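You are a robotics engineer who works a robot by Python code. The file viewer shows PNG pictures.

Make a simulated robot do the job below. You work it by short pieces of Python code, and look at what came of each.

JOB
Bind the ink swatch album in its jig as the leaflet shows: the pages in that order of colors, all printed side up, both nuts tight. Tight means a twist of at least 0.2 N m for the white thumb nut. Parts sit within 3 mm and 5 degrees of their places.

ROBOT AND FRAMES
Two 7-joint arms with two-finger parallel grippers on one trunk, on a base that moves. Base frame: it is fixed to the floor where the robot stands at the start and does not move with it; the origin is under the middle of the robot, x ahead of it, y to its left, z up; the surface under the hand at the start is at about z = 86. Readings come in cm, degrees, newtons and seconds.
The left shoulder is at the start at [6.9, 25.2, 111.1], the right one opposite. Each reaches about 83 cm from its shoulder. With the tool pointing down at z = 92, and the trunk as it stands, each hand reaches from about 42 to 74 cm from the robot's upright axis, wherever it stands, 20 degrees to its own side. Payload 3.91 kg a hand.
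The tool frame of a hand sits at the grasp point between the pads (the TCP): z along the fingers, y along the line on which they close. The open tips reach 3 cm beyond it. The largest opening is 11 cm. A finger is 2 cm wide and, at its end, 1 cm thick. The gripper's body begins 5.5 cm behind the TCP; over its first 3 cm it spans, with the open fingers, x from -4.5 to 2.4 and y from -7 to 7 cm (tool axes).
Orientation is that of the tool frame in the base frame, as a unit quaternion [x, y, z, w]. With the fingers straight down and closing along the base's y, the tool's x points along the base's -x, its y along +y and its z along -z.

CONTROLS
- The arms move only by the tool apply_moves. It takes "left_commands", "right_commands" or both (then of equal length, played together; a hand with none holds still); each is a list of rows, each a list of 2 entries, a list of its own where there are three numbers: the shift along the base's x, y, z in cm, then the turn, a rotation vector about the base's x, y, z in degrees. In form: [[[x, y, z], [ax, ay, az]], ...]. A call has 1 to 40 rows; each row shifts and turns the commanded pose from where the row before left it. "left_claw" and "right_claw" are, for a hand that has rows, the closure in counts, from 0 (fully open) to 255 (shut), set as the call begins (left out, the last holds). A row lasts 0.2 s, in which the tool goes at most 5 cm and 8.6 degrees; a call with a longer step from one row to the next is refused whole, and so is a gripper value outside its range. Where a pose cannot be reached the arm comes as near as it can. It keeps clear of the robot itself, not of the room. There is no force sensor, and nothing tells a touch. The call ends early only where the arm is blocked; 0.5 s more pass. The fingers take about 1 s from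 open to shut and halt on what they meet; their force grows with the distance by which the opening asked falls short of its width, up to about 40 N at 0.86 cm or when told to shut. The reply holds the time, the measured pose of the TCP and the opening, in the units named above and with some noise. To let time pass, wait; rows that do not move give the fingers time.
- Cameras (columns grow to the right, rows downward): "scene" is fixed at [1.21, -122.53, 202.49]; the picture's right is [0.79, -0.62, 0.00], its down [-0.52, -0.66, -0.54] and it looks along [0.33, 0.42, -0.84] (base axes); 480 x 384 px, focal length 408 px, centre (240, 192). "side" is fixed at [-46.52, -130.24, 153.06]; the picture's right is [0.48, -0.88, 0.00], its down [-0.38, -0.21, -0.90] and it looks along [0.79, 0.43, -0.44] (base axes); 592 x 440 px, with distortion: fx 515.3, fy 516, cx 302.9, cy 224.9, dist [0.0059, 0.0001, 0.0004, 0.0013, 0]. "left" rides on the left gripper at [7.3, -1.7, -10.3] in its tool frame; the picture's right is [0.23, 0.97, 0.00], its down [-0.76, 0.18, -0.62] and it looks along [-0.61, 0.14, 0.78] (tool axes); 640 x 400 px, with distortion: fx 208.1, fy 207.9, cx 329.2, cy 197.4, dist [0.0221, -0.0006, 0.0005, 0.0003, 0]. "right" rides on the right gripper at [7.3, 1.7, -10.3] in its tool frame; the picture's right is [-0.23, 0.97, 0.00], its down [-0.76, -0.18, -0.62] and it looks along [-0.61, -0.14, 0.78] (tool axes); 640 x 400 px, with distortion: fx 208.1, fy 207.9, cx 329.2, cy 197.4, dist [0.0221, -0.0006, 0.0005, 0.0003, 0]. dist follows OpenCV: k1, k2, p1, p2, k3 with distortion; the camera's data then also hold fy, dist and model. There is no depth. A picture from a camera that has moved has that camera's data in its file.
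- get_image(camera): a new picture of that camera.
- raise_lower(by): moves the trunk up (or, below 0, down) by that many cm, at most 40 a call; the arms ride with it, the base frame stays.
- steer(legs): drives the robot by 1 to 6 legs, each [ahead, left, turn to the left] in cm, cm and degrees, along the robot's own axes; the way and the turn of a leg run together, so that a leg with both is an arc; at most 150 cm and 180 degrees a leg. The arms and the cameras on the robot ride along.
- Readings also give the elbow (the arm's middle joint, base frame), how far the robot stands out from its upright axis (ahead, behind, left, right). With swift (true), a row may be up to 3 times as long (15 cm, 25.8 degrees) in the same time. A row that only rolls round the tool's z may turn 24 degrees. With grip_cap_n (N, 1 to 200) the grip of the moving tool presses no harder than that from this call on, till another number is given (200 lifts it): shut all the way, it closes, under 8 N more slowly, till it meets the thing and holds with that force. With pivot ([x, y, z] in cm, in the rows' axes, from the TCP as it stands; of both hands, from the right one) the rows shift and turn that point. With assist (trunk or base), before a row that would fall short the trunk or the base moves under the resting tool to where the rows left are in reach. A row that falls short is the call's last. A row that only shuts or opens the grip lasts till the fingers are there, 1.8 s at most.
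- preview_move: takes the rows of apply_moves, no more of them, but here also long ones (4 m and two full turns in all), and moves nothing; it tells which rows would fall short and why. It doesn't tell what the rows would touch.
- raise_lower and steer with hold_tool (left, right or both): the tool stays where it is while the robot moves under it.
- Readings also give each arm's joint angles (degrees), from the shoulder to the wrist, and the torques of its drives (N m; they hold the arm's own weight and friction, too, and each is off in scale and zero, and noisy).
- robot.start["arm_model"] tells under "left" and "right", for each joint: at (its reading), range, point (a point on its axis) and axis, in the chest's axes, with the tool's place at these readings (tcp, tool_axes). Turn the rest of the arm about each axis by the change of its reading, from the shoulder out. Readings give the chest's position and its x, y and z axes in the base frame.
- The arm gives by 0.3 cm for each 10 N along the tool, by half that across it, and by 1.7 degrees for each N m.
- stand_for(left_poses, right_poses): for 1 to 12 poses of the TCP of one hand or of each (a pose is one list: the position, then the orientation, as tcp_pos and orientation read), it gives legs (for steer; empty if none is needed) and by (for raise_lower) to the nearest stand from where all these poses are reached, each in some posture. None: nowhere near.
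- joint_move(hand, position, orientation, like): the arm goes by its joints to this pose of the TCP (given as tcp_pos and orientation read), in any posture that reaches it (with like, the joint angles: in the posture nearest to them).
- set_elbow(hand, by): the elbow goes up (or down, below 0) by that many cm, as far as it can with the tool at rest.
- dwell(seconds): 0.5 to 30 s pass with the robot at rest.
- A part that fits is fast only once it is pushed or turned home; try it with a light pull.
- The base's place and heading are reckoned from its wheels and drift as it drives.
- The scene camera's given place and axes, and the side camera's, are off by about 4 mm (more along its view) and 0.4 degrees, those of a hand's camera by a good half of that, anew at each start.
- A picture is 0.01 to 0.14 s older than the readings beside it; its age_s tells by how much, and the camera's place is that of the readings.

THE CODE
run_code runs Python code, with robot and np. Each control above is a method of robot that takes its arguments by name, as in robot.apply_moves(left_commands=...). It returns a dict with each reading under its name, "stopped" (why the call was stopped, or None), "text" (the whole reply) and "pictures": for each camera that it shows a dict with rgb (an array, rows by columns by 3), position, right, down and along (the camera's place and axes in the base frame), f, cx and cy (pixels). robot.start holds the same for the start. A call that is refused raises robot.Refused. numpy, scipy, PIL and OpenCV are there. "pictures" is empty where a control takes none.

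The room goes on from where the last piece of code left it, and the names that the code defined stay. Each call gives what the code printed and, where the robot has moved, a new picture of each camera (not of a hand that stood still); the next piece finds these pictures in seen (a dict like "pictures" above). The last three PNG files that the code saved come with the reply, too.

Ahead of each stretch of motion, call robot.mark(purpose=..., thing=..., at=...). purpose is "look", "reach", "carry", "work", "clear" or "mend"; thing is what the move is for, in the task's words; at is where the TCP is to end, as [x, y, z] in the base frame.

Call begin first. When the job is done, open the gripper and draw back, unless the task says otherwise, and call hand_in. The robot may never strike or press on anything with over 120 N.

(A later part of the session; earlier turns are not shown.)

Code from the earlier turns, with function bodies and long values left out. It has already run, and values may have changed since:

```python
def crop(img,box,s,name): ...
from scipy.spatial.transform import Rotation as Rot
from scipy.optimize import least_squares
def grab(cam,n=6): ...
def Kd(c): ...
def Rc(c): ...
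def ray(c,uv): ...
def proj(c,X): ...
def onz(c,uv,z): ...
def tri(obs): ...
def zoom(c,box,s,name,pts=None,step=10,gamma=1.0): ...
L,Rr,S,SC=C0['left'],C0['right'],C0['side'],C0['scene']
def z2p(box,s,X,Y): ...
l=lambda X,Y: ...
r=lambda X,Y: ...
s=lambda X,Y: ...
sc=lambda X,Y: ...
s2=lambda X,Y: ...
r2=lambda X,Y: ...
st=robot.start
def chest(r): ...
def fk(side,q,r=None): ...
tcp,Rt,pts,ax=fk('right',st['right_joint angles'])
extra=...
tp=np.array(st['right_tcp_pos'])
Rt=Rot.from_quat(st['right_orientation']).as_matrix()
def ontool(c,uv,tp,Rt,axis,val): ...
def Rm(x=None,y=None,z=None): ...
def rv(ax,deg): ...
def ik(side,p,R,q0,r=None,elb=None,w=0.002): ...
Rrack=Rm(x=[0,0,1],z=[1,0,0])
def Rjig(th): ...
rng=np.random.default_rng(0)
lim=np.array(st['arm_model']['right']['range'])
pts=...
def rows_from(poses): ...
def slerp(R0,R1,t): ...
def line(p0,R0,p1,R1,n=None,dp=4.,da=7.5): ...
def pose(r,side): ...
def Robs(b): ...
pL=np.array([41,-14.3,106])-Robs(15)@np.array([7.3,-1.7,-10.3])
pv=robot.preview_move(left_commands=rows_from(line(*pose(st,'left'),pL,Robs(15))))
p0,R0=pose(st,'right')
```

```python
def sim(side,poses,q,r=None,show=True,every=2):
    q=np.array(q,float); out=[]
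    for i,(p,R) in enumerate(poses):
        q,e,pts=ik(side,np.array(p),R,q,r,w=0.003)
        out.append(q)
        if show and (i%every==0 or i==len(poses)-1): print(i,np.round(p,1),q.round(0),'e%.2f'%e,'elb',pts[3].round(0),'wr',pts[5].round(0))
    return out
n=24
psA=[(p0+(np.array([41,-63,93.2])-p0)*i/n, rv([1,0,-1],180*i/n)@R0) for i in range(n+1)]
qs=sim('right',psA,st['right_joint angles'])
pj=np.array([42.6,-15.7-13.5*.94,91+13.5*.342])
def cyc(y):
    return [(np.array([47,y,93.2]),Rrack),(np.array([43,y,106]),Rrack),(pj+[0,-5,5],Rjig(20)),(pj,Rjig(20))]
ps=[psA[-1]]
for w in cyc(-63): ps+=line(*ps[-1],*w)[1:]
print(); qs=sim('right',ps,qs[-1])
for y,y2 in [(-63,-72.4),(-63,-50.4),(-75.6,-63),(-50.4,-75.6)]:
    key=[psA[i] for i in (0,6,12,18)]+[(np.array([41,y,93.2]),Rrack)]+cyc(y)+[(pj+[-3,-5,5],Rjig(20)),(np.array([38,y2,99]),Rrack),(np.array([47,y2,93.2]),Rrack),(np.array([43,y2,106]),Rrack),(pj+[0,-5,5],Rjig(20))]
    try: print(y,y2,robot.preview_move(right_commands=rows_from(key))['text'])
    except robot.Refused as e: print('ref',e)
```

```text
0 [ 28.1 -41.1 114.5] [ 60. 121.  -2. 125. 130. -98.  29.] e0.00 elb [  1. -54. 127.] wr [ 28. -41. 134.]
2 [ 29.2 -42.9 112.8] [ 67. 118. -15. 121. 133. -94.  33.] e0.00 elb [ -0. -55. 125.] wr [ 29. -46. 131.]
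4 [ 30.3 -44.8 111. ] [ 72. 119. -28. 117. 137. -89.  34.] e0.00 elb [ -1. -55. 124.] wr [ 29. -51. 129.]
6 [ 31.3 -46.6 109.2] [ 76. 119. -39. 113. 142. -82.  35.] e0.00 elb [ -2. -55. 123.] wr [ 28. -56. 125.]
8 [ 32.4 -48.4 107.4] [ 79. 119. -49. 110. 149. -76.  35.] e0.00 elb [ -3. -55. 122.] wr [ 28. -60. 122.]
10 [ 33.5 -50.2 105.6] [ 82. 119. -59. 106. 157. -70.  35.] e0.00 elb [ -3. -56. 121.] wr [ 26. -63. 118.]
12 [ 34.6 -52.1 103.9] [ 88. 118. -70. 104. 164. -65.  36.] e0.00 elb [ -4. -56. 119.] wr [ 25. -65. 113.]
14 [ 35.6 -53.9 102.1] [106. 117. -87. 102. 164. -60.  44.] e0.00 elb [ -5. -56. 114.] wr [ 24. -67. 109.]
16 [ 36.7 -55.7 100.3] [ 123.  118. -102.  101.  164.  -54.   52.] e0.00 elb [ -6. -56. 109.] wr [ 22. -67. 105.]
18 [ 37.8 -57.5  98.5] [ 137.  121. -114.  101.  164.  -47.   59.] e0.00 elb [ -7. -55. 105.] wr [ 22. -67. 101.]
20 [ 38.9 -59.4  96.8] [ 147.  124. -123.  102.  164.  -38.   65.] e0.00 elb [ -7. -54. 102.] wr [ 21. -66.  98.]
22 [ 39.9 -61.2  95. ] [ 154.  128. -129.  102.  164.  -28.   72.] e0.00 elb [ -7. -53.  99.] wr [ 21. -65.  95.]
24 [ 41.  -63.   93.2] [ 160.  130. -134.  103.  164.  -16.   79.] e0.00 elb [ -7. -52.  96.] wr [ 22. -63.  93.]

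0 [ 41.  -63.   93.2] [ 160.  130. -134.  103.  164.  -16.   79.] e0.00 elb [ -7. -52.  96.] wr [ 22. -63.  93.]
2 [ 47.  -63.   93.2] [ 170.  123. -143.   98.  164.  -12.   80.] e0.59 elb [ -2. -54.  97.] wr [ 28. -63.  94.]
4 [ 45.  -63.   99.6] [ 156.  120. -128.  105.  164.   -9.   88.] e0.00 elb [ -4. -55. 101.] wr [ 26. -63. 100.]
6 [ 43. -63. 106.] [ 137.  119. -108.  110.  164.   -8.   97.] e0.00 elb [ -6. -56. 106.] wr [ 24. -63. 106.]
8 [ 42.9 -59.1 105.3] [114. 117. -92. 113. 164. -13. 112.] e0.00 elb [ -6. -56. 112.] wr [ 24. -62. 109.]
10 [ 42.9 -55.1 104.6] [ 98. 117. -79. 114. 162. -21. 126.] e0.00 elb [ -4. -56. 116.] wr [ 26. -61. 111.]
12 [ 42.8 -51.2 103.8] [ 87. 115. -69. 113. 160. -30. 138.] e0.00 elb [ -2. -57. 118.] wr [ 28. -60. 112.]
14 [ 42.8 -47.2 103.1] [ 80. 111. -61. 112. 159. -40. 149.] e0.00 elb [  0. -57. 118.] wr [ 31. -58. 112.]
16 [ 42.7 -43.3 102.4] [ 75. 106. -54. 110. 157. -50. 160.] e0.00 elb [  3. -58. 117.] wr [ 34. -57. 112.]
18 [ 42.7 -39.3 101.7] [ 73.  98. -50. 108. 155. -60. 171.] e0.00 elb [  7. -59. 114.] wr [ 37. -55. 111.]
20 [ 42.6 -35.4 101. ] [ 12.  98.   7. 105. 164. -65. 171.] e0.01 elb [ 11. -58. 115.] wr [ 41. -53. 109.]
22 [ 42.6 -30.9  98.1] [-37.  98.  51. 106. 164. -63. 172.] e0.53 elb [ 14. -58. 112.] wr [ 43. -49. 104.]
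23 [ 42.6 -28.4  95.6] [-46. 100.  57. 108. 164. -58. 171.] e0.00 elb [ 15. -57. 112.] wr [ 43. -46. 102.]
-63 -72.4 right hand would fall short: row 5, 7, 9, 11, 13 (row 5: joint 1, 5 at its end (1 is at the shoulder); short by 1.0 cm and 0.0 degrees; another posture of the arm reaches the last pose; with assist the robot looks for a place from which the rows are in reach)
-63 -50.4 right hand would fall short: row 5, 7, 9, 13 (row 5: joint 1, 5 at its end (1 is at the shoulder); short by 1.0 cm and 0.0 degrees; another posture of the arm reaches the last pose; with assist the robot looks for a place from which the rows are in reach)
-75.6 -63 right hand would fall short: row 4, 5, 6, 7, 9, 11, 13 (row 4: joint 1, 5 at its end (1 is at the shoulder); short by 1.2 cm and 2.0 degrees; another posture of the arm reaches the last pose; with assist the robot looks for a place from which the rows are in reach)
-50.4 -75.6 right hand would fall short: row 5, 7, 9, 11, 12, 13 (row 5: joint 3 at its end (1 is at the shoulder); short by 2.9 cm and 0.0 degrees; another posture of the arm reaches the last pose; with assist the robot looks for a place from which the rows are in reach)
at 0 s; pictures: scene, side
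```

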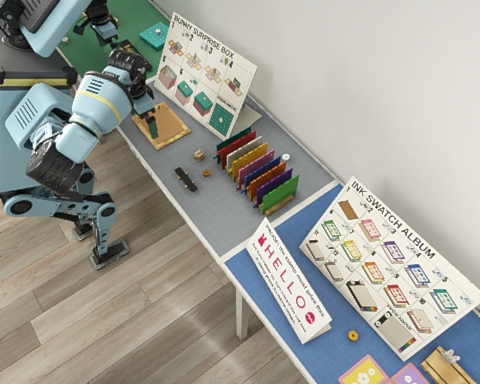

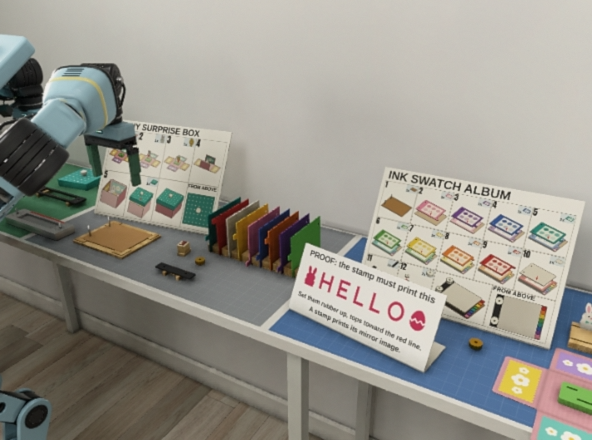

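```python
def stand(dx,dy,dz=0,yaw=0):
    c,Rch=chest(st); Rz=rv([0,0,1],yaw)
    return {'chest position':Rz@c+np.array([dx,dy,dz]),'chest axes':(Rz@Rch).T}
def cycle_poses(y):
    ps=[(np.array([41,y,93.2]),Rrack)]
    for w in cyc(y): ps+=line(*ps[-1],*w)[1:]
    return ps
def test(r,qinit,elb,ys=(-63,-72.4,-50.4,-75.6)):
    for y in ys:
        ps=cycle_poses(y)
        q,e,pts=ik('right',ps[2][0],ps[2][1],np.array(qinit,float),r,elb=elb,w=1e-4)
        qs=np.array(sim('right',ps[2:],q,r,show=False))
        err=max(np.linalg.norm(fk('right',q_,r)[0]-p[0]) for q_,p in zip(qs,ps[2:]))
        mar=np.minimum(qs-lim[:,0],lim[:,1]-qs).min(0)
        print('  y',y,qs[0].round(0),'->',qs[-1].round(0),'err %.2f'%err,'margin',mar.min().round(0),'j',mar.argmin()+1,'maxstep',np.abs(np.diff(qs,axis=0)).max().round(0),'min|q6|',np.abs(qs[:,5]).min().round(0),'elb',fk('right',qs[0],r)[2][3].round(0),fk('right',qs[-1],r)[2][3].round(0))
for dy in [0,-15,-25,-35]:
    for elb in [118,125]:
        print('dy',dy,'elb',elb); test(stand(0,dy),[9,111,-41,98,-77,-61,7],elb)
for dy in [0,-15]:
    for elb in [85,92]:
        print('down dy',dy,'elb',elb); test(stand(0,dy),[-10,45,30,98,-50,20,-50],elb)
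```

```text
25. 119. -32.  74. -69. -77.  30.] -> [ -14.  147.  -14.  108. -134.  -73.  115.] err 0.00 margin 0.0 j 2 maxstep 9.0 min|q6| 72.0 elb [ 20. -55. 118.] [ 28. -44. 129.]
  y -50.4 [-22. 137. -29. 120. -50. -91.  -1.] -> [ -14.  147.  -14.  108. -134.  -73.  115.] err 0.00 margin 0.0 j 2 maxstep 12.0 min|q6| 48.0 elb [ 27. -49. 124.] [ 28. -44. 129.]
  y -75.6 [-31. 116. -27.  64. -72. -76.  36.] -> [ -14.  147.  -14.  108. -134.  -73.  115.] err 0.00 margin 0.0 j 2 maxstep 11.0 min|q6| 73.0 elb [ 20. -56. 115.] [ 28. -44. 129.]
dy -15 elb 118
  y -63 [  8. 107. -31. 123. -61. -62. -27.] -> [ -19.  147.   11.  120. -125.  -47.  116.] err 0.00 margin 0.0 j 2 maxstep 13.0 min|q6| 33.0 elb [ 12. -72. 118.] [ 30. -58. 128.]
  y -72.4 [ 23. 106. -47. 108. -75. -55.  -8.] -> [ -19.  147.   11.  120. -125.  -47.  116.] err 0.00 margin 0.0 j 2 maxstep 10.0 min|q6| 43.0 elb [ 10. -73. 118.] [ 30. -58. 128.]
  y -50.4 [ 132.   79. -147.  136.  -47.  -69.  -57.] -> [ 112.   66.  -99.  120.  151.  -34. -171.] err 4.46 margin 0.0 j 4 maxstep 17.0 min|q6| 32.0 elb [ 15. -73. 110.] [ 23. -69. 109.]
  y -75.6 [ 22. 106. -46. 102. -79. -55.  -0.] -> [ -19.  147.   11.  120. -125.  -47.  116.] err 0.00 margin 0.0 j 2 maxstep 10.0 min|q6| 45.0 elb [ 10. -73. 118.] [ 30. -58. 128.]
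dy -15 elb 125
  y -63 [-23. 140. -27. 123. -47. -93.  -4.] -> [ -19.  147.   11.  120. -125.  -47.  116.] err 0.00 margin 0.0 j 2 maxstep 12.0 min|q6| 36.0 elb [ 28. -63. 124.] [ 30. -58. 128.]
  y -72.4 [-19. 131. -34. 108. -57. -85.   7.] -> [ -19.  147.   11.  120. -125.  -47.  116.] err 0.00 margin 0.0 j 2 maxstep 10.0 min|q6| 43.0 elb [ 24. -66. 123.] [ 30. -58. 128.]
  y -50.4 [ 132.   79. -147.  136.  -47.  -69.  -57.] -> [ 112.   66.  -99.  120.  151.  -34. -171.] err 4.46 margin 0.0 j 4 maxstep 17.0 min|q6| 32.0 elb [ 15. -73. 110.] [ 23. -69. 109.]
  y -75.6 [-19. 129. -35. 102. -60. -83.  11.] -> [ -19.  147.   11.  120. -125.  -47.  116.] err 0.00 margin 0.0 j 2 maxstep 10.0 min|q6| 45.0 elb [ 23. -67. 122.] [ 30. -58. 128.]
dy -25 elb 118
  y -63 [ 134.   86. -147.  134.  -49.  -61.  -56.] -> [ 109.   51.  -94.  120.  131.  -22. -148.] err 3.76 margin 0.0 j 4 maxstep 16.0 min|q6| 22.0 elb [ 12. -83. 110.] [ 30. -74. 107.]
  y -72.4 [  7. 107. -29. 124. -60. -63. -28.] -> [-56. 132.  67. 120. -16.  16.   3.] err 0.07 margin 0.0 j 4 maxstep 15.0 min|q6| 4.0 elb [ 13. -82. 118.] [ 31. -73. 112.]
  y -50.4 [ 128.   50. -147.  140.  -33.  -98.  -55.] -> [ 106.   51.  -91.  120.  128.  -24. -145.] err 7.84 margin 0.0 j 4 maxstep 16.0 min|q6| 24.0 elb [ 30. -75. 112.] [ 30. -74. 106.]
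  y -75.6 [ 15. 107. -38. 119. -65. -59. -22.] -> [ -32.  147.   35.  121. -121.  -27.  117.] err 0.00 margin 0.0 j 2 maxstep 14.0 min|q6| 23.0 elb [ 11. -83. 118.] [ 33. -67. 123.]
dy -25 elb 125
  y -63 [ 134.   86. -147.  134.  -49.  -61.  -56.] -> [ 109.   51.  -94.  120.  131.  -22. -148.] err 3.76 margin 0.0 j 4 maxstep 16.0 min|q6| 22.0 elb [ 12. -83. 110.] [ 30. -74. 107.]
  y -72.4 [-23. 140. -26. 124. -47. -94.  -4.] -> [ -32.  147.   35.  121. -121.  -27.  117.] err 0.07 margin 0.0 j 2 maxstep 13.0 min|q6| 27.0 elb [ 28. -73. 124.] [ 33. -67. 123.]
  y -50.4 [ 128.   50. -147.  140.  -33.  -98.  -55.] -> [ 106.   51.  -91.  120.  128.  -24. -145.] err 7.84 margin 0.0 j 4 maxstep 16.0 min|q6| 24.0 elb [ 30. -75. 112.] [ 30. -74. 106.]
  y -75.6 [-21. 137. -29. 119. -50. -91.  -1.] -> [ -32.  147.   35.  121. -121.  -27.  117.] err 0.00 margin 0.0 j 2 maxstep 12.0 min|q6| 27.0 elb [ 27. -74. 124.] [ 33. -67. 123.]
dy -35 elb 118
  y -63 [ 128.   58. -147.  140.  -38.  -91.  -56.] -> [ 108.   34.  -94.  115.  103.  -17. -117.] err 7.59 margin 0.0 j 4 maxstep 16.0 min|q6| 17.0 elb [ 26. -88. 112.] [ 36. -76. 105.]
  y -72.4 [ 133.   84. -147.  135.  -49.  -63.  -56.] -> [ 111.   33.  -97.  115.  106.  -15. -119.] err 4.72 margin 0.0 j 4 maxstep 14.0 min|q6| 15.0 elb [ 12. -93. 110.] [ 36. -76. 107.]
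  y -50.4 [ 128.   22. -143.  137.  -13. -115.  -47.] -> [ 133.   26. -123.  115.   63.   10.  -64.] err 5.16 margin 0.0 j 6 maxstep 15.0 min|q6| 6.0 elb [ 38. -71. 114.] [ 37. -73. 117.]
  y -75.6 [-16. 113.  -8. 132. -51. -74. -36.] -> [  90.   32.  -73.  115.   90.  -33. -113.] err 3.61 margin 0.0 j 4 maxstep 26.0 min|q6| 28.0 elb [ 18. -91. 118.] [ 33. -75.  97.]
dy -35 elb 125
  y -63 [ 128.   58. -147.  140.  -38.  -91.  -56.] -> [ 108.   34.  -94.  115.  103.  -17. -117.] err 7.59 margin 0.0 j 4 maxstep 16.0 min|q6| 17.0 elb [ 26. -88. 112.] [ 36. -76. 105.]
  y -72.4 [ 133.   84. -147.  135.  -49.  -63.  -56.] -> [ 111.   33.  -97.  115.  106.  -15. -119.] err 4.72 margin 0.0 j 4 maxstep 14.0 min|q6| 15.0 elb [ 12. -93. 110.] [ 36. -76. 107.]
  y -50.4 [ 128.   22. -143.  137.  -13. -115.  -47.] -> [ 133.   26. -123.  115.   63.   10.  -64.] err 5.16 margin 0.0 j 6 maxstep 15.0 min|q6| 6.0 elb [ 38. -71. 114.] [ 37. -73. 117.]
  y -75.6 [ -28.  147.  -18.  132.  -38. -101.  -10.] -> [-65. 147.  79. 115. -66.  11.  55.] err 3.61 margin 0.0 j 2 maxstep 93.0 min|q6| 2.0 elb [ 31. -79. 124.] [ 36. -76. 108.]
down dy 0 elb 85
  y -63 [ 17.  35.  44.  97. -84.  37. -55.] -> [-23. 106.  28. 108.  -5.  56. -19.] err 0.00 margin 30.0 j 4 maxstep 12.0 min|q6| 37.0 elb [  4. -46.  85.] [ 17. -57. 116.]
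  y -72.4 [ 45.  32.  61.  74. -98.  67. -69.] -> [ 43.  36.  12. 108. -69. 100.  35.] err 0.00 margin 10.0 j 6 maxstep 8.0 min|q6| 67.0 elb [ 16. -45.  86.] [ 16. -45.  86.]
  y -50.4 [  -1.   43.   29.  120.   42.  -11. -172.] -> [  44.   66.  -13.  108.  134.  -73. -162.] err 0.00 margin 0.0 j 7 maxstep 18.0 min|q6| 11.0 elb [ -3. -49.  90.] [ 13. -55.  98.]
  y -75.6 [ 48.  37.  61.  64. -96.  68. -74.] -> [ 43.  37.  11. 108. -68.  99.  34.] err 0.00 margin 10.0 j 6 maxstep 8.0 min|q6| 68.0 elb [ 16. -48.  88.] [ 16. -46.  86.]
down dy 0 elb 92
  y -63 [  1.  49.  37.  97. -52.  18. -72.] -> [-66.  99.  79. 108. -21.  59.  -5.] err 0.00 margin 0.0 j 1 maxstep 9.0 min|q6| 13.0 elb [ -1. -52.  92.] [ 15. -58. 110.]
  y -72.4 [ 15.  52.  38.  74. -49.  36. -80.] -> [-45. 100.  57. 108. -16.  58.  -9.] err 0.00 margin 21.0 j 1 maxstep 9.0 min|q6| 34.0 elb [  4. -53.  92.] [ 16. -57. 112.]
  y -50.4 [  -5.   48.   28.  120.   10.   -8. -136.] -> [  44.   66.  -13.  108.  134.  -73. -162.] err 0.01 margin 0.0 j 1 maxstep 24.0 min|q6| 8.0 elb [ -3. -51.  92.] [ 13. -55.  98.]
  y -75.6 [ 24.  52.  39.  64. -54.  45. -81.] -> [-36. 102.  46. 108. -13.  57. -12.] err 0.00 margin 30.0 j 1 maxstep 9.0 min|q6| 43.0 elb [  7. -53.  92.] [ 16. -57. 113.]
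down dy -15 elb 85
  y -63 [   2.   38.   27.  123.   38.  -15. -172.] -> [ -66.  115.   79.  120.  153.  -34. -172.] err 0.00 margin 0.0 j 7 maxstep 18.0 min|q6| 15.0 elb [ -2. -62.  87.] [ 23. -69. 109.]
  y -72.4 [ 11.  34.  39. 108. -92.  28. -44.] -> [-41. 120.  48. 120.   1.  31. -17.] err 0.00 margin 14.0 j 4 maxstep 19.0 min|q6| 28.0 elb [  1. -60.  85.] [ 25. -68. 116.]
  y -50.4 [   7.   36.    7.  136.  -12.  -29. -134.] -> [  55.   47.  -25.  120.  109.  -64. -139.] err 4.46 margin 0.0 j 4 maxstep 11.0 min|q6| 29.0 elb [ -0. -60.  85.] [ 20. -64.  91.]
  y -75.6 [ 14.  34.  42. 102. -86.  33. -51.] -> [-42. 120.  49. 120.  -0.  31. -16.] err 0.00 margin 17.0 j 4 maxstep 16.0 min|q6| 31.0 elb [  2. -61.  85.] [ 25. -68. 115.]
down dy -15 elb 92
  y -63 [  -5.   48.   25.  123.   -7.  -11. -120.] -> [ -66.  115.   79.  120.  153.  -34. -172.] err 0.00 margin 0.0 j 1 maxstep 14.0 min|q6| 11.0 elb [ -3. -66.  92.] [ 23. -69. 109.]
  y -72.4 [ -3.  48.  34. 108. -71.   9. -53.] -> [-49. 117.  59. 120. -10.  31.  -7.] err 0.00 margin 14.0 j 4 maxstep 26.0 min|q6| 3.0 elb [ -2. -66.  92.] [ 24. -69. 113.]
  y -50.4 [   6.   54.   -2.  136.  -34.  -38. -100.] -> [  56.   48.  -27.  120.  111.  -62. -139.] err 4.46 margin 0.0 j 4 maxstep 18.0 min|q6| 37.0 elb [  2. -67.  92.] [ 20. -64.  92.]
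  y -75.6 [ -1.  49.  36. 102. -57.  14. -67.] -> [-66. 115.  79. 120. -27.  34.   8.] err 0.00 margin 0.0 j 1 maxstep 12.0 min|q6| 7.0 elb [ -1. -66.  92.] [ 23. -69. 109.]
at 0 s; pictures: none, as the robot has not moved
```

```python
YS=dict(pink=-63,purple=-72.4,blue=-66.2,teal=-50.4,green=-75.6,yellow=-59.8,orange=-69.2,red=-53.5,cover=-56.7)
def chain(keys):
    ps=[keys[0]]
    for w in keys[1:]: ps+=line(*ps[-1],*w)[1:]
    return ps
def allcyc(q0,elb,r=None):
    q,e,pts=ik('right',np.array([41,-63,93.2]),Rrack,np.array(q0,float),r,elb=elb,w=1e-4); print('start',q.round(0))
    ys=list(YS.values())
    for i,y in enumerate(ys):
        a=chain([(np.array([41,y,93.2]),Rrack)]+cyc(y)); y2=ys[(i+1)%9]
        b=chain([a[-1],(pj+[-1,-5,1],Rjig(20)),(np.array([38,y2,98]),Rrack),(np.array([41,y2,93.2]),Rrack)])
        qs=np.array(sim('right',a+b,q,r,show=False)); q=qs[-1]
        err=max(np.linalg.norm(fk('right',q_,r)[0]-p[0]) for q_,p in zip(qs,a+b))
        mar=np.minimum(qs-lim[:,0],lim[:,1]-qs).min(0)
        print(y,qs[2].round(0),qs[len(a)-1].round(0),'err %.2f'%err,'mar',mar.round(0),'step',np.abs(np.diff(qs,axis=0)).max().round(0),'q6',np.abs(qs[:,5]).min().round(0),'elbz',fk('right',qs[2],r)[2][3][2].round(0),fk('right',qs[len(a)-1],r)[2][3][2].round(0))
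allcyc([9,111,-41,98,-77,-61,7],121)
allcyc([17,35,44,97,-84,37,-55],85)
for uv in [(135,311),(548,261),(172,256),(496,206),(514,200),(536,220),(535,267)]:
    print(uv,[ontool(Rr,uv,tp,Rt,0,x).round(2) for x in (2.4,2.0,1.5)])
zoom(Rr,(60,140,220,290),8,'a.png')
```

```text
start [ 20. 112. -58. 103. -81. -68.   6.]
-63 [ 20. 106. -46.  97. -82. -55.   5.] [ -14.  147.  -14.  108. -134.  -73.  115.] err 0.00 mar [52.  0. 71. 30. 26. 32. 51.] step 8.0 q6 54.0 elbz 118.0 129.0
-72.4 [  47.   96.  -63.   74. -108.  -48.   29.] [ -14.  147.  -14.  108. -134.  -73.  115.] err 0.00 mar [52.  0. 70. 32. 26. 32. 51.] step 9.0 q6 47.0 elbz 112.0 129.0
-66.2 [ 50. 100. -67.  90. -95. -46.  12.] [ -14.  147.  -14.  108. -134.  -73.  115.] err 0.00 mar [52.  0. 72.  9. 26. 32. 51.] step 14.0 q6 36.0 elbz 114.0 129.0
-50.4 [ 45. 100. -60. 120. -66. -50. -27.] [ -14.  147.  -14.  108. -134.  -73.  115.] err 0.00 mar [52.  0. 73. 10. 25. 32. 51.] step 20.0 q6 24.0 elbz 115.0 129.0
-75.6 [  46.   92.  -60.   64. -117.  -49.   39.] [ -14.  147.  -14.  108. -134.  -73.  115.] err 0.00 mar [52.  0. 70. 23. 26. 32. 51.] step 11.0 q6 43.0 elbz 110.0 129.0
-59.8 [ 51. 102. -67. 104. -83. -46.  -4.] [ -14.  147.  -14.  108. -134.  -73.  115.] err 0.00 mar [52.  0. 70. 25. 26. 32. 51.] step 12.0 q6 36.0 elbz 115.0 129.0
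-69.2 [  48.   98.  -65.   83. -101.  -47.   20.] [ -14.  147.  -14.  108. -134.  -73.  115.] err 0.00 mar [52.  0. 73. 14. 26. 32. 51.] step 13.0 q6 38.0 elbz 114.0 129.0
-53.5 [ 48. 101. -64. 115. -71. -48. -20.] [ -14.  147.  -14.  108. -134.  -73.  115.] err 0.00 mar [52.  0. 71. 15. 26. 32. 51.] step 16.0 q6 28.0 elbz 115.0 129.0
-56.7 [ 50. 102. -66. 109. -77. -47. -12.] [ -14.  147.  -14.  108. -134.  -73.  115.] err 0.00 mar [52.  0. 69. 21. 26. 32. 51.] step 13.0 q6 33.0 elbz 115.0 129.0
start [  8.  31.  52. 103. -78.  40. -58.]
-63 [ 16.  36.  43.  97. -82.  35. -56.] [-25. 105.  31. 108.  -6.  57. -18.] err 0.00 mar [ 41.  42.  86.  30.  74.  46. 101.] step 11.0 q6 35.0 elbz 86.0 115.0
-72.4 [ 23.  45.  44.  74. -67.  44. -72.] [-29. 104.  37. 108.  -9.  57. -15.] err 0.00 mar [ 37.  43.  85.  32.  91.  44. 100.] step 9.0 q6 39.0 elbz 89.0 114.0
-66.2 [ 15.  41.  42.  90. -71.  34. -63.] [-32. 103.  41. 108. -11.  57. -14.] err 0.00 mar [ 34.  44.  84.   9.  49.  46. 108.] step 8.0 q6 7.0 elbz 88.0 114.0
-50.4 [   3.   37.   31.  120. -123.   16.  -11.] [-21. 107.  26. 108.  -4.  56. -20.] err 0.00 mar [45. 40. 86. 10. 40. 44. 97.] step 14.0 q6 7.0 elbz 87.0 116.0
-75.6 [ 29.  48.  44.  64. -66.  50. -77.] [-27. 105.  34. 108.  -8.  57. -16.] err 0.00 mar [39. 42. 87. 23. 85. 41. 95.] step 10.0 q6 31.0 elbz 90.0 115.0
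-59.8 [  9.  38.  39. 104. -82.  26. -51.] [-28. 104.  35. 108.  -8.  57. -16.] err 0.00 mar [ 38.  43.  86.  25.  70.  46. 104.] step 10.0 q6 25.0 elbz 87.0 114.0
-69.2 [ 18.  43.  43.  83. -68.  39. -68.] [-31. 103.  40. 108. -10.  57. -14.] err 0.00 mar [ 35.  44.  84.  14.  73.  46. 104.] step 8.0 q6 13.0 elbz 88.0 114.0
-53.5 [   4.   38.   34.  115. -104.   17.  -28.] [-21. 107.  26. 108.  -4.  56. -20.] err 0.00 mar [ 45.  40.  89.  15.  51.  47. 123.] step 14.0 q6 13.0 elbz 87.0 116.0
-56.7 [  9.  35.  38. 109. -93.  25. -42.] [-22. 107.  27. 108.  -4.  56. -20.] err 0.00 mar [ 44.  40.  87.  21.  60.  46. 114.] step 13.0 q6 25.0 elbz 86.0 116.0
(135, 311) [array([ 2.4 , -4.97, -7.67]), array([ 2.  , -5.53, -7.45]), array([ 1.5 , -6.22, -7.17])]
(548, 261) [array([ 2.4 ,  5.3 , -7.64]), array([ 2.  ,  5.6 , -7.41]), array([ 1.5 ,  5.98, -7.13])]
(172, 256) [array([ 2.4 , -5.06, -5.85]), array([ 2.  , -5.62, -5.48]), array([ 1.5 , -6.33, -5.01])]
(496, 206) [array([ 2.4 ,  5.32, -5.88]), array([ 2.  ,  5.63, -5.51]), array([ 1.5 ,  6.01, -5.04])]
(514, 200) [array([ 2.4 ,  5.84, -5.76]), array([ 2.  ,  6.19, -5.37]), array([ 1.5 ,  6.62, -4.9 ])]
(536, 220) [array([ 2.4 ,  5.84, -6.54]), array([ 2.  ,  6.18, -6.22]), array([ 1.5 ,  6.62, -5.83])]
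(535, 267) [array([ 2.4 ,  4.99, -7.74]), array([ 2.  ,  5.27, -7.52]), array([ 1.5 ,  5.61, -7.25])]
at 0 s; pictures: a.png
```

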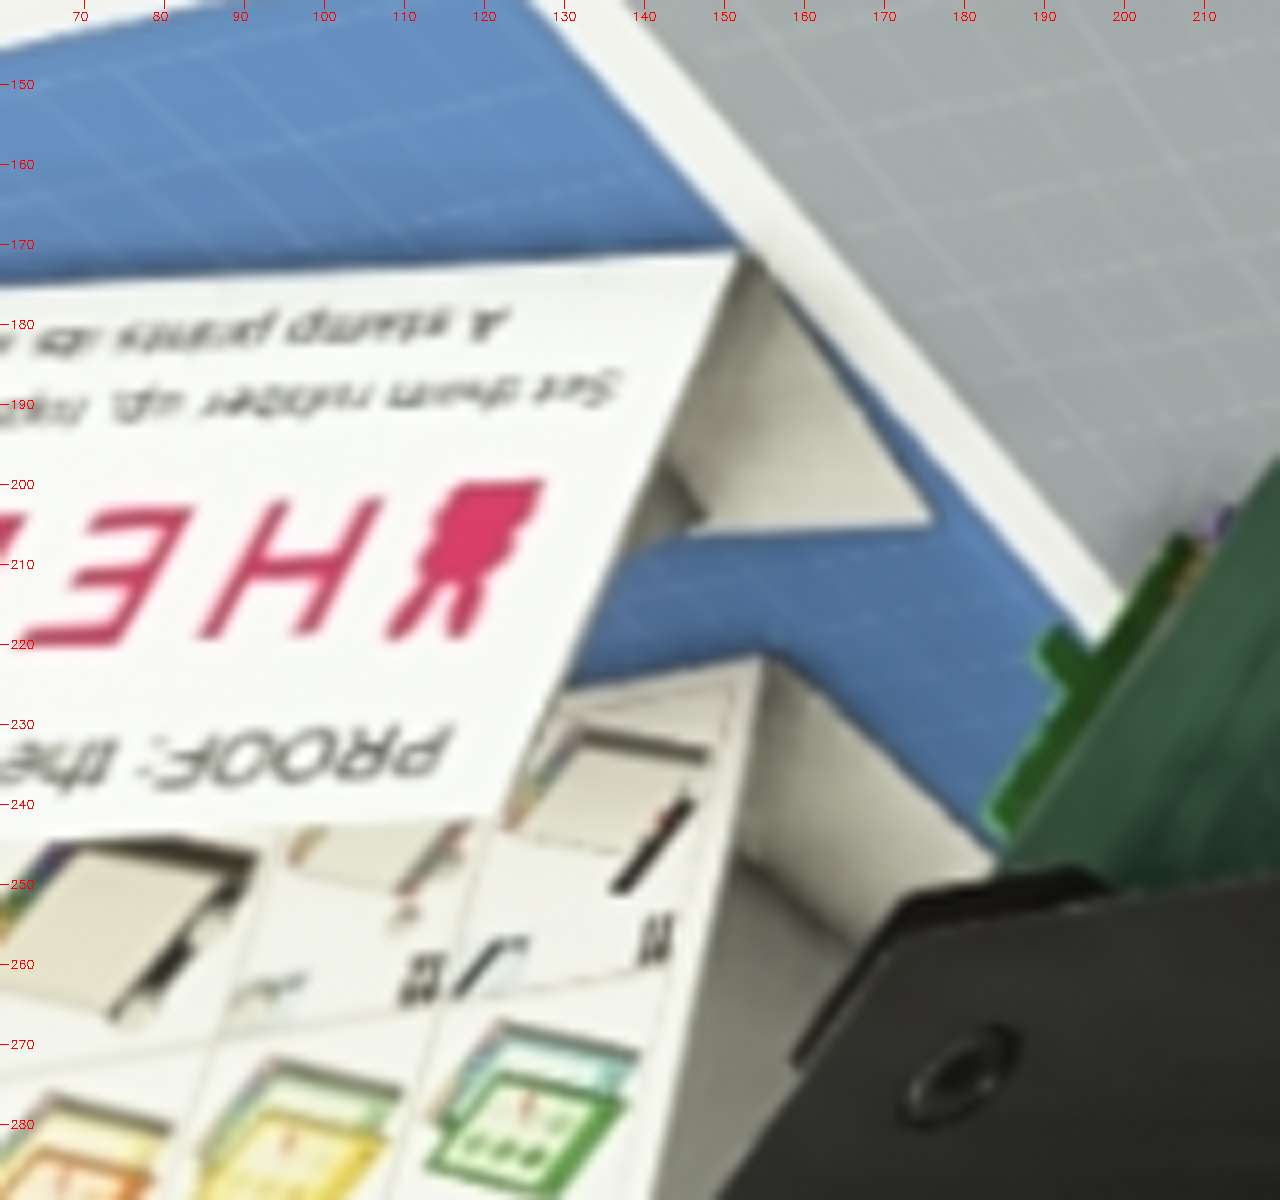

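```python
q0=np.array(st['right_joint angles'])
qg,e,_=ik('right',np.array([41,-63,93.2]),Rrack,np.array([9,111,-41,98,-77,-61,7.]),elb=121,w=1e-4)
for t in np.linspace(0,1,13):
    q=q0+(qg-q0)*t; p,R,pts,_=fk('right',q)
    print(q.round(0),p.round(1),'z',R[:,2].round(2),'x',R[:,0].round(2),'wr',pts[5].round(0))
print(tri([(SC,(265.5,216)),(S,(306,242.5)),(Rr,z2p((60,140),8,500,820))]), onz(Rr,z2p((60,140),8,740,250),86),onz(Rr,z2p((60,140),8,935,520),86.2))
```

```text
[ 60. 121.  -2. 125. 130. -98.  29.] [ 28.1 -41.2 114.5] z [ 0.  0. -1.] x [-1.  0. -0.] wr [ 28. -41. 134.]
[ 57. 120.  -7. 124. 113. -96.  27.] [ 31.6 -47.2 112.1] z [ 0.06 -0.21 -0.98] x [-1.    0.04 -0.07] wr [ 30. -43. 131.]
[ 54. 119. -11. 122.  95. -93.  25.] [ 34.2 -53.5 110.4] z [ 0.09 -0.43 -0.9 ] x [-0.99  0.04 -0.12] wr [ 32. -45. 127.]
[ 50. 119. -16. 120.  78. -91.  24.] [ 36.  -59.4 109.4] z [ 0.11 -0.63 -0.77] x [-0.99 -0.   -0.13] wr [ 34. -47. 124.]
[ 47. 118. -21. 118.  60. -88.  22.] [ 37.3 -64.6 109.1] z [ 0.12 -0.8  -0.59] x [-0.99 -0.08 -0.1 ] wr [ 35. -49. 120.]
[ 44. 117. -25. 116.  42. -86.  20.] [ 38.4 -68.8 109.3] z [ 0.16 -0.91 -0.37] x [-0.99 -0.17 -0.02] wr [ 35. -51. 116.]
[ 40. 116. -30. 114.  25. -83.  18.] [ 39.6 -71.5 109.6] z [ 0.24 -0.96 -0.15] x [-0.96 -0.26  0.12] wr [ 35. -53. 112.]
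[ 37. 116. -35. 113.   7. -81.  16.] [ 40.9 -72.9 109.6] z [ 0.36 -0.93  0.05] x [-0.9  -0.33  0.3 ] wr [ 34. -55. 109.]
[ 34. 115. -40. 111. -10. -78.  14.] [ 42.4 -72.8 108.9] z [ 0.51 -0.84  0.21] x [-0.79 -0.36  0.5 ] wr [ 33. -57. 105.]
[ 30. 114. -44. 109. -28. -76.  12.] [ 43.7 -71.4 106.9] z [ 0.68 -0.68  0.29] x [-0.63 -0.34  0.7 ] wr [ 31. -59. 101.]
[ 27. 114. -49. 107. -46. -73.  10.] [ 44.2 -69.1 103.5] z [ 0.84 -0.47  0.28] x [-0.44 -0.27  0.86] wr [ 28. -60.  98.]
[ 23. 113. -54. 105. -63. -70.   8.] [ 43.5 -66.2  98.8] z [ 0.96 -0.24  0.17] x [-0.22 -0.16  0.96] wr [ 25. -62.  95.]
[ 20. 112. -58. 103. -81. -68.   6.] [ 41.  -63.   93.2] z [1. 0. 0.] x [0. 0. 1.] wr [ 22. -63.  93.]
(array([ 41.819, -82.456, 100.022]), [array([0.2, 2.1]), array([-0.8, -0.8]), array([0.6, 0.3])]) [ 35.391 -81.679  86.   ] [ 44.703 -82.868  86.2  ]
at 0 s; pictures: none, as the robot has not moved
```

```python
def bez(P,t):
    P=[np.array(p,float) for p in P]
    while len(P)>1: P=[a+(b-a)*t for a,b in zip(P[:-1],P[1:])]
    return P[0]
def resample(fun,dp=4.5,da=8.0,N=400,n=None,ease=0.15):
    ts=np.linspace(0,1,N+1); ps=[fun(t) for t in ts]
    d=[max(np.linalg.norm(b[0]-a[0])/dp,np.degrees(np.linalg.norm(Rot.from_matrix(b[1]@a[1].T).as_rotvec()))/da) for a,b in zip(ps[:-1],ps[1:])]
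    s_=np.concatenate([[0],np.cumsum(d)])
    n=n or int(np.ceil(s_[-1]/(1-ease)))
    u=np.linspace(0,1,1001); v=np.minimum(1,np.minimum(u+1e-3,1-u+1e-3)/max(ease,1e-6)); c=np.concatenate([[0],np.cumsum(v[1:]+v[:-1])]); c/=c[-1]
    return [fun(float(np.interp(np.interp(i/n,u,c)*s_[-1],s_,ts))) for i in range(n+1)]
pg=np.array([39,-63,95.])
qg,e,_=ik('right',pg,Rrack,np.array([9,111,-41,98,-77,-61,7.]),elb=121,w=1e-4)
Ra=fk('right',q0)[1]; Rb=fk('right',qg)[1]
def f1(t):
    R=fk('right',q0+(qg-q0)*t)[1]
    R=slerp(np.eye(3),Rrack@Rb.T,t)@slerp(R0@Ra.T,np.eye(3),t)@R
    return bez([p0,[34,-58,111],[39,-70,109],pg],t),R
psR=resample(f1); print(len(psR))
qs=sim('right',psR,q0,every=3)
pl0,Rl0=pose(st,'left')
psL=resample(lambda t:(bez([pl0,[39,-8,106],pL],t),slerp(Rl0,Robs(15),min(1,t*1.15))),n=len(psR)-1)
ql=sim('left',psL,st['left_joint angles'],every=5)
print(robot.preview_move(right_commands=rows_from(psR),left_commands=rows_from(psL))['text'])
for y,y2 in [(-63,-72.4),(-63,-50.4),(-75.6,-63)]:
    key=psR[::3][:-1]+[psR[-1],(np.array([41,y,93.2]),Rrack)]+cyc(y)+[(pj+[-1,-5,1],Rjig(20)),(np.array([38,y2,99]),Rrack),(np.array([47,y2,93.2]),Rrack),(np.array([43,y2,106]),Rrack),(pj+[0,-5,5],Rjig(20))]
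    try: print(y,y2,len(key),robot.preview_move(right_commands=rows_from(key))['text'])
    except robot.Refused as e: print('ref',e)
```

```text
31
0 [ 28.1 -41.1 114.5] [ 60. 121.  -2. 125. 130. -98.  29.] e0.00 elb [  1. -54. 127.] wr [ 28. -41. 134.]
3 [ 29.  -43.6 114. ] [ 61. 122.  -5. 126. 122. -97.  30.] e0.00 elb [  0. -54. 127.] wr [ 28. -41. 133.]
6 [ 31.2 -49.8 112.7] [ 59. 125. -10. 131.  99. -93.  32.] e0.00 elb [  0. -53. 129.] wr [ 29. -41. 129.]
9 [ 33.3 -55.3 111.2] [ 51. 127. -16. 135.  71. -91.  36.] e0.00 elb [  2. -52. 130.] wr [ 30. -41. 123.]
12 [ 35.1 -59.4 109.6] [ 39. 129. -24. 137.  43. -92.  40.] e0.00 elb [  6. -52. 131.] wr [ 30. -42. 115.]
15 [ 36.4 -62.4 107.7] [ 25. 130. -32. 135.  16. -96.  42.] e0.00 elb [ 11. -52. 131.] wr [ 29. -45. 107.]
18 [ 37.5 -64.2 105.4] [  10.  131.  -38.  130.   -6. -100.   41.] e0.00 elb [ 16. -52. 130.] wr [ 27. -49. 101.]
21 [ 38.3 -65.  102.8] [  -4.  132.  -44.  122.  -23. -104.   38.] e0.00 elb [ 20. -51. 128.] wr [ 24. -54.  97.]
24 [ 38.8 -64.8  99.7] [ -17.  135.  -48.  115.  -37. -107.   33.] e0.00 elb [ 24. -50. 125.] wr [ 21. -58.  95.]
27 [ 39.  -63.6  96.4] [ -27.  137.  -51.  109.  -48. -109.   26.] e0.00 elb [ 27. -49. 122.] wr [ 20. -62.  95.]
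30 [ 39. -63.  95.] [ -31.  139.  -52.  107.  -52. -109.   24.] e0.00 elb [ 28. -49. 121.] wr [ 20. -63.  95.]
0 [ 36.5  -3.7 111.7] [138.   7. -75. 100. -68. 103. -81.] e0.00 elb [ 38.  26. 123.] wr [ 37.  -4. 131.]
5 [ 37.   -4.5 110.5] [137.   6. -77.  99. -68. 100. -72.] e0.00 elb [ 38.  26. 122.] wr [ 37.  -4. 130.]
10 [ 37.7  -5.9 108. ] [136.   6. -80.  99. -69.  94. -55.] e0.00 elb [ 39.  26. 121.] wr [ 39.  -4. 127.]
15 [ 38.3  -7.1 105.2] [134.   7. -83. 100. -71.  87. -38.] e0.00 elb [ 39.  26. 120.] wr [ 39.  -5. 124.]
20 [ 38.8  -8.2 101.9] [132.   7. -87. 102. -75.  80. -19.] e0.00 elb [ 39.  26. 119.] wr [ 40.  -4. 120.]
25 [39.1 -9.2 98.2] [130.   7. -91. 104. -80.  74.   1.] e0.00 elb [ 40.  26. 117.] wr [ 39.  -4. 117.]
30 [39.3 -9.9 94.2] [127.   6. -95. 104. -86.  69.   7.] e0.00 elb [ 40.  26. 115.] wr [ 39.  -5. 113.]
every row is in reach
-63 -72.4 21 every row is in reach
-63 -50.4 21 every row is in reach
-75.6 -63 21 every row is in reach
at 0 s; pictures: scene, side
```

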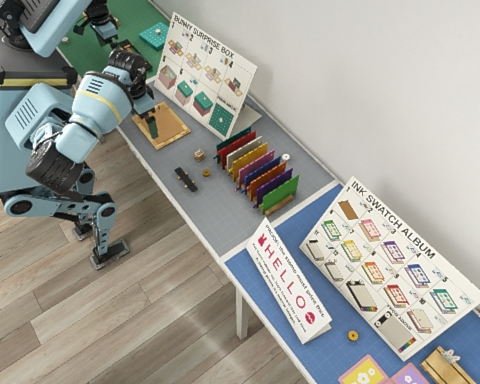

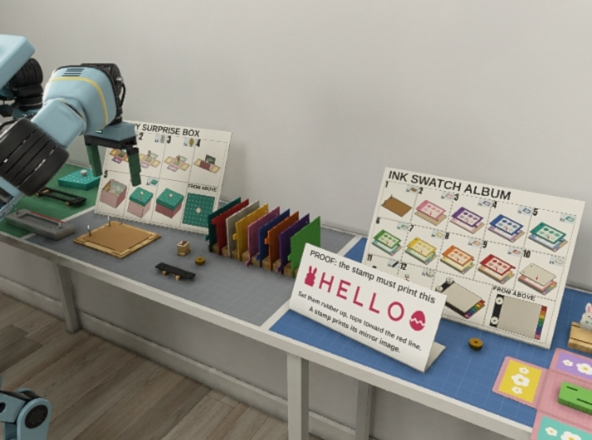

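```python
pa=fk('right',q0)[0]; pb=fk('right',qg)[0]
def f1(t):
    p,R=fk('right',q0+(qg-q0)*t)[:2]
    R=slerp(np.eye(3),Rrack@Rb.T,t)@slerp(R0@Ra.T,np.eye(3),t)@R
    return p+(p0-pa)*(1-t)+(pg-pb)*t,R
psR=resample(f1); print(len(psR))
qs=sim('right',psR,q0,every=30)
psL=resample(lambda t:(bez([pl0,[39,-8,106],pL],t),slerp(Rl0,Robs(15),min(1,t*1.15))),n=len(psR)-1)
txt=robot.preview_move(right_commands=rows_from(psR),left_commands=rows_from(psL))['text']; print(txt)
CMD={'right':(p0,R0),'left':(pl0,Rl0)}; LAST=st; LOG=[]
def cnt(w): return int(round(255*(1-w/11.)))
def go(right=None,left=None,rc=None,lc=None,quiet=False,**kw):
    global LAST
    a={}
    if right is not None: a['right_commands']=rows_from(right)
    if left is not None: a['left_commands']=rows_from(left)
    if rc is not None: a['right_claw']=rc
    if lc is not None: a['left_claw']=lc
    r=robot.apply_moves(**a,**kw); LAST=r; LOG.append({k:v for k,v in r.items() if k!='pictures'})
    if r['stopped']: print('STOPPED',r['stopped'])
    for sd,ps in (('right',right),('left',left)):
        if ps is not None:
            CMD[sd]=(np.array(ps[-1][0],float),ps[-1][1]); p,R=pose(r,sd)
            if not quiet: print(sd,p,'dp',(p-CMD[sd][0]).round(2),'dR',np.degrees(Rot.from_matrix(R@CMD[sd][1].T).as_rotvec()).round(2),'w',r[sd+'_gripper_width'],'q',r[sd+'_joint angles'],'tq',r[sd+'_joint torques'],'t',r['time_s'])
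    return r
if txt=='every row is in reach':
    robot.mark(purpose='reach',thing='pink page',at=list(pg))
    r_=go(right=psR,left=psL,rc=cnt(1.8)); print(r_['text'])
```

```text
31
0 [ 28.1 -41.1 114.5] [ 60. 121.  -2. 125. 130. -98.  29.] e0.00 elb [  1. -54. 127.] wr [ 28. -41. 134.]
30 [ 39. -63.  95.] [  0. 123. -55. 107. -72. -84.  11.] e0.00 elb [ 16. -54. 124.] wr [ 20. -63.  95.]
every row is in reach
right [ 38.94 -63.04  95.12] dp [-0.06 -0.04  0.12] dR [ 0.08  0.08 -0.08] w 1.86 q [1.7, 122.6, -55.3, 106.5, -72.9, -83.4, 10.9] tq [7.34, 14.07, 0.92, -3.57, -0.05, -1.11, 0.15] t 6.5
left [39.17 -9.95 94.11] dp [-0.13 -0.04 -0.05] dR [0.05 0.2  0.3 ] w 10.99 q [129.4, 5.6, -97.8, 103.7, -83.1, 66.3, 7.4] tq [18.88, 1.9, 9.73, -0.26, -0.05, -0.21, -0.12] t 6.5
time_s: 6.5
left_tcp_pos: [39.17, -9.95, 94.11]
left_orientation: [0.703, -0.699, 0.091, 0.093]
left_gripper_width: 10.99
left_joint angles: [129.4, 5.6, -97.8, 103.7, -83.1, 66.3, 7.4]
left_joint torques: [18.88, 1.9, 9.73, -0.26, -0.05, -0.21, -0.12]
left_elbow: [39.86, 25.68, 116.86]
right_tcp_pos: [38.94, -63.04, 95.12]
right_orientation: [0.708, -0.001, 0.707, 0.0]
right_gripper_width: 1.86
right_joint angles: [1.7, 122.6, -55.3, 106.5, -72.9, -83.4, 10.9]
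right_joint torques: [7.34, 14.07, 0.92, -3.57, -0.05, -1.11, 0.15]
right_elbow: [15.46, -54.42, 124.55]
left joints allow a turn about the tool's z of: [180.0, -180.0]
right joints allow a turn about the tool's z of: [160.0, -200.0]
trunk travel left (down, up): [-37.5, 13.9]
robot x, y, heading: [0.1, 0.04, -0.1]
stands out: [46.9, 29.9, 32.0, 68.7]
chest position: [5.12, -0.01, 112.07]
chest axes: [[0.875, 0.0, -0.4841], [0.0, 1.0, 0.0], [0.4841, 0.0, 0.875]]
at 6 s; pictures: scene, right, left, side
```

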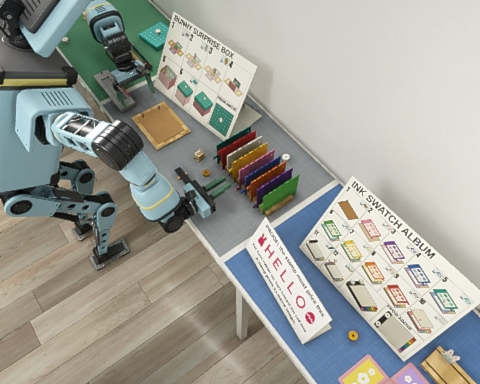

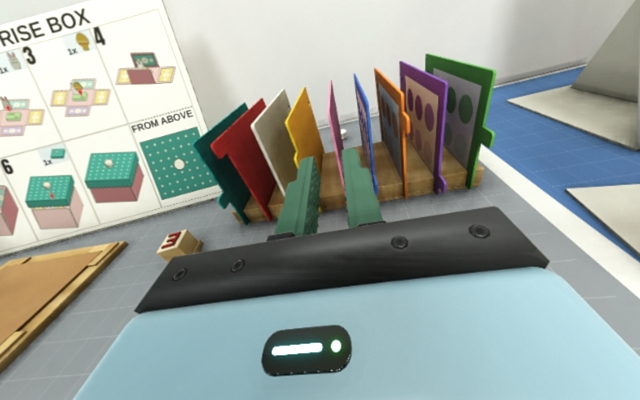

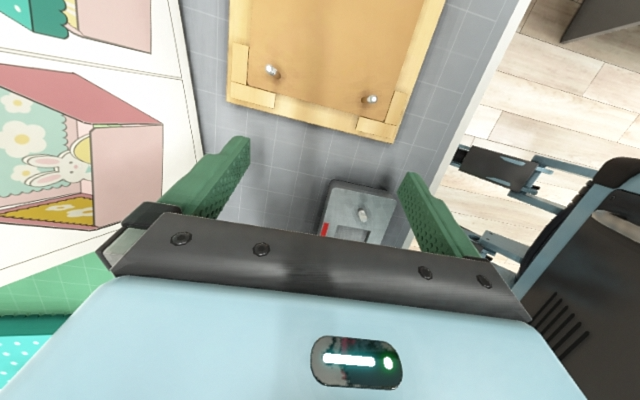

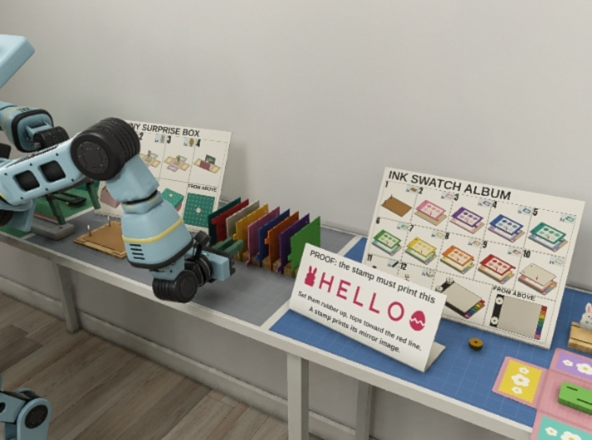

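```python
C1={k:grab(k,8) for k in ['scene','side','left','right']}; r1=LAST
for k in ['left','right']: print({a:C1[k][a] for a in ['position','right','down','along']})
zoom(C1['left'],(220,30,420,150),7,'a.png')
zoom(C1['right'],(185,45,505,235),5,'b.png')
zoom(C1['side'],(100,170,330,320),6,'c.png')
```

```text
{'position': array([ 40.97, -14.37, 105.66]), 'right': array([-0.973, -0.224,  0.062]), 'down': array([-0.18 ,  0.896,  0.407]), 'along': array([-0.146,  0.385, -0.911])}
{'position': array([ 28.8 , -64.85, 102.42]), 'right': array([-0.003, -0.974, -0.227]), 'down': array([-0.625,  0.179, -0.76 ]), 'along': array([ 0.781,  0.139, -0.609])}
at 6 s; pictures: a.png, b.png, c.png
```

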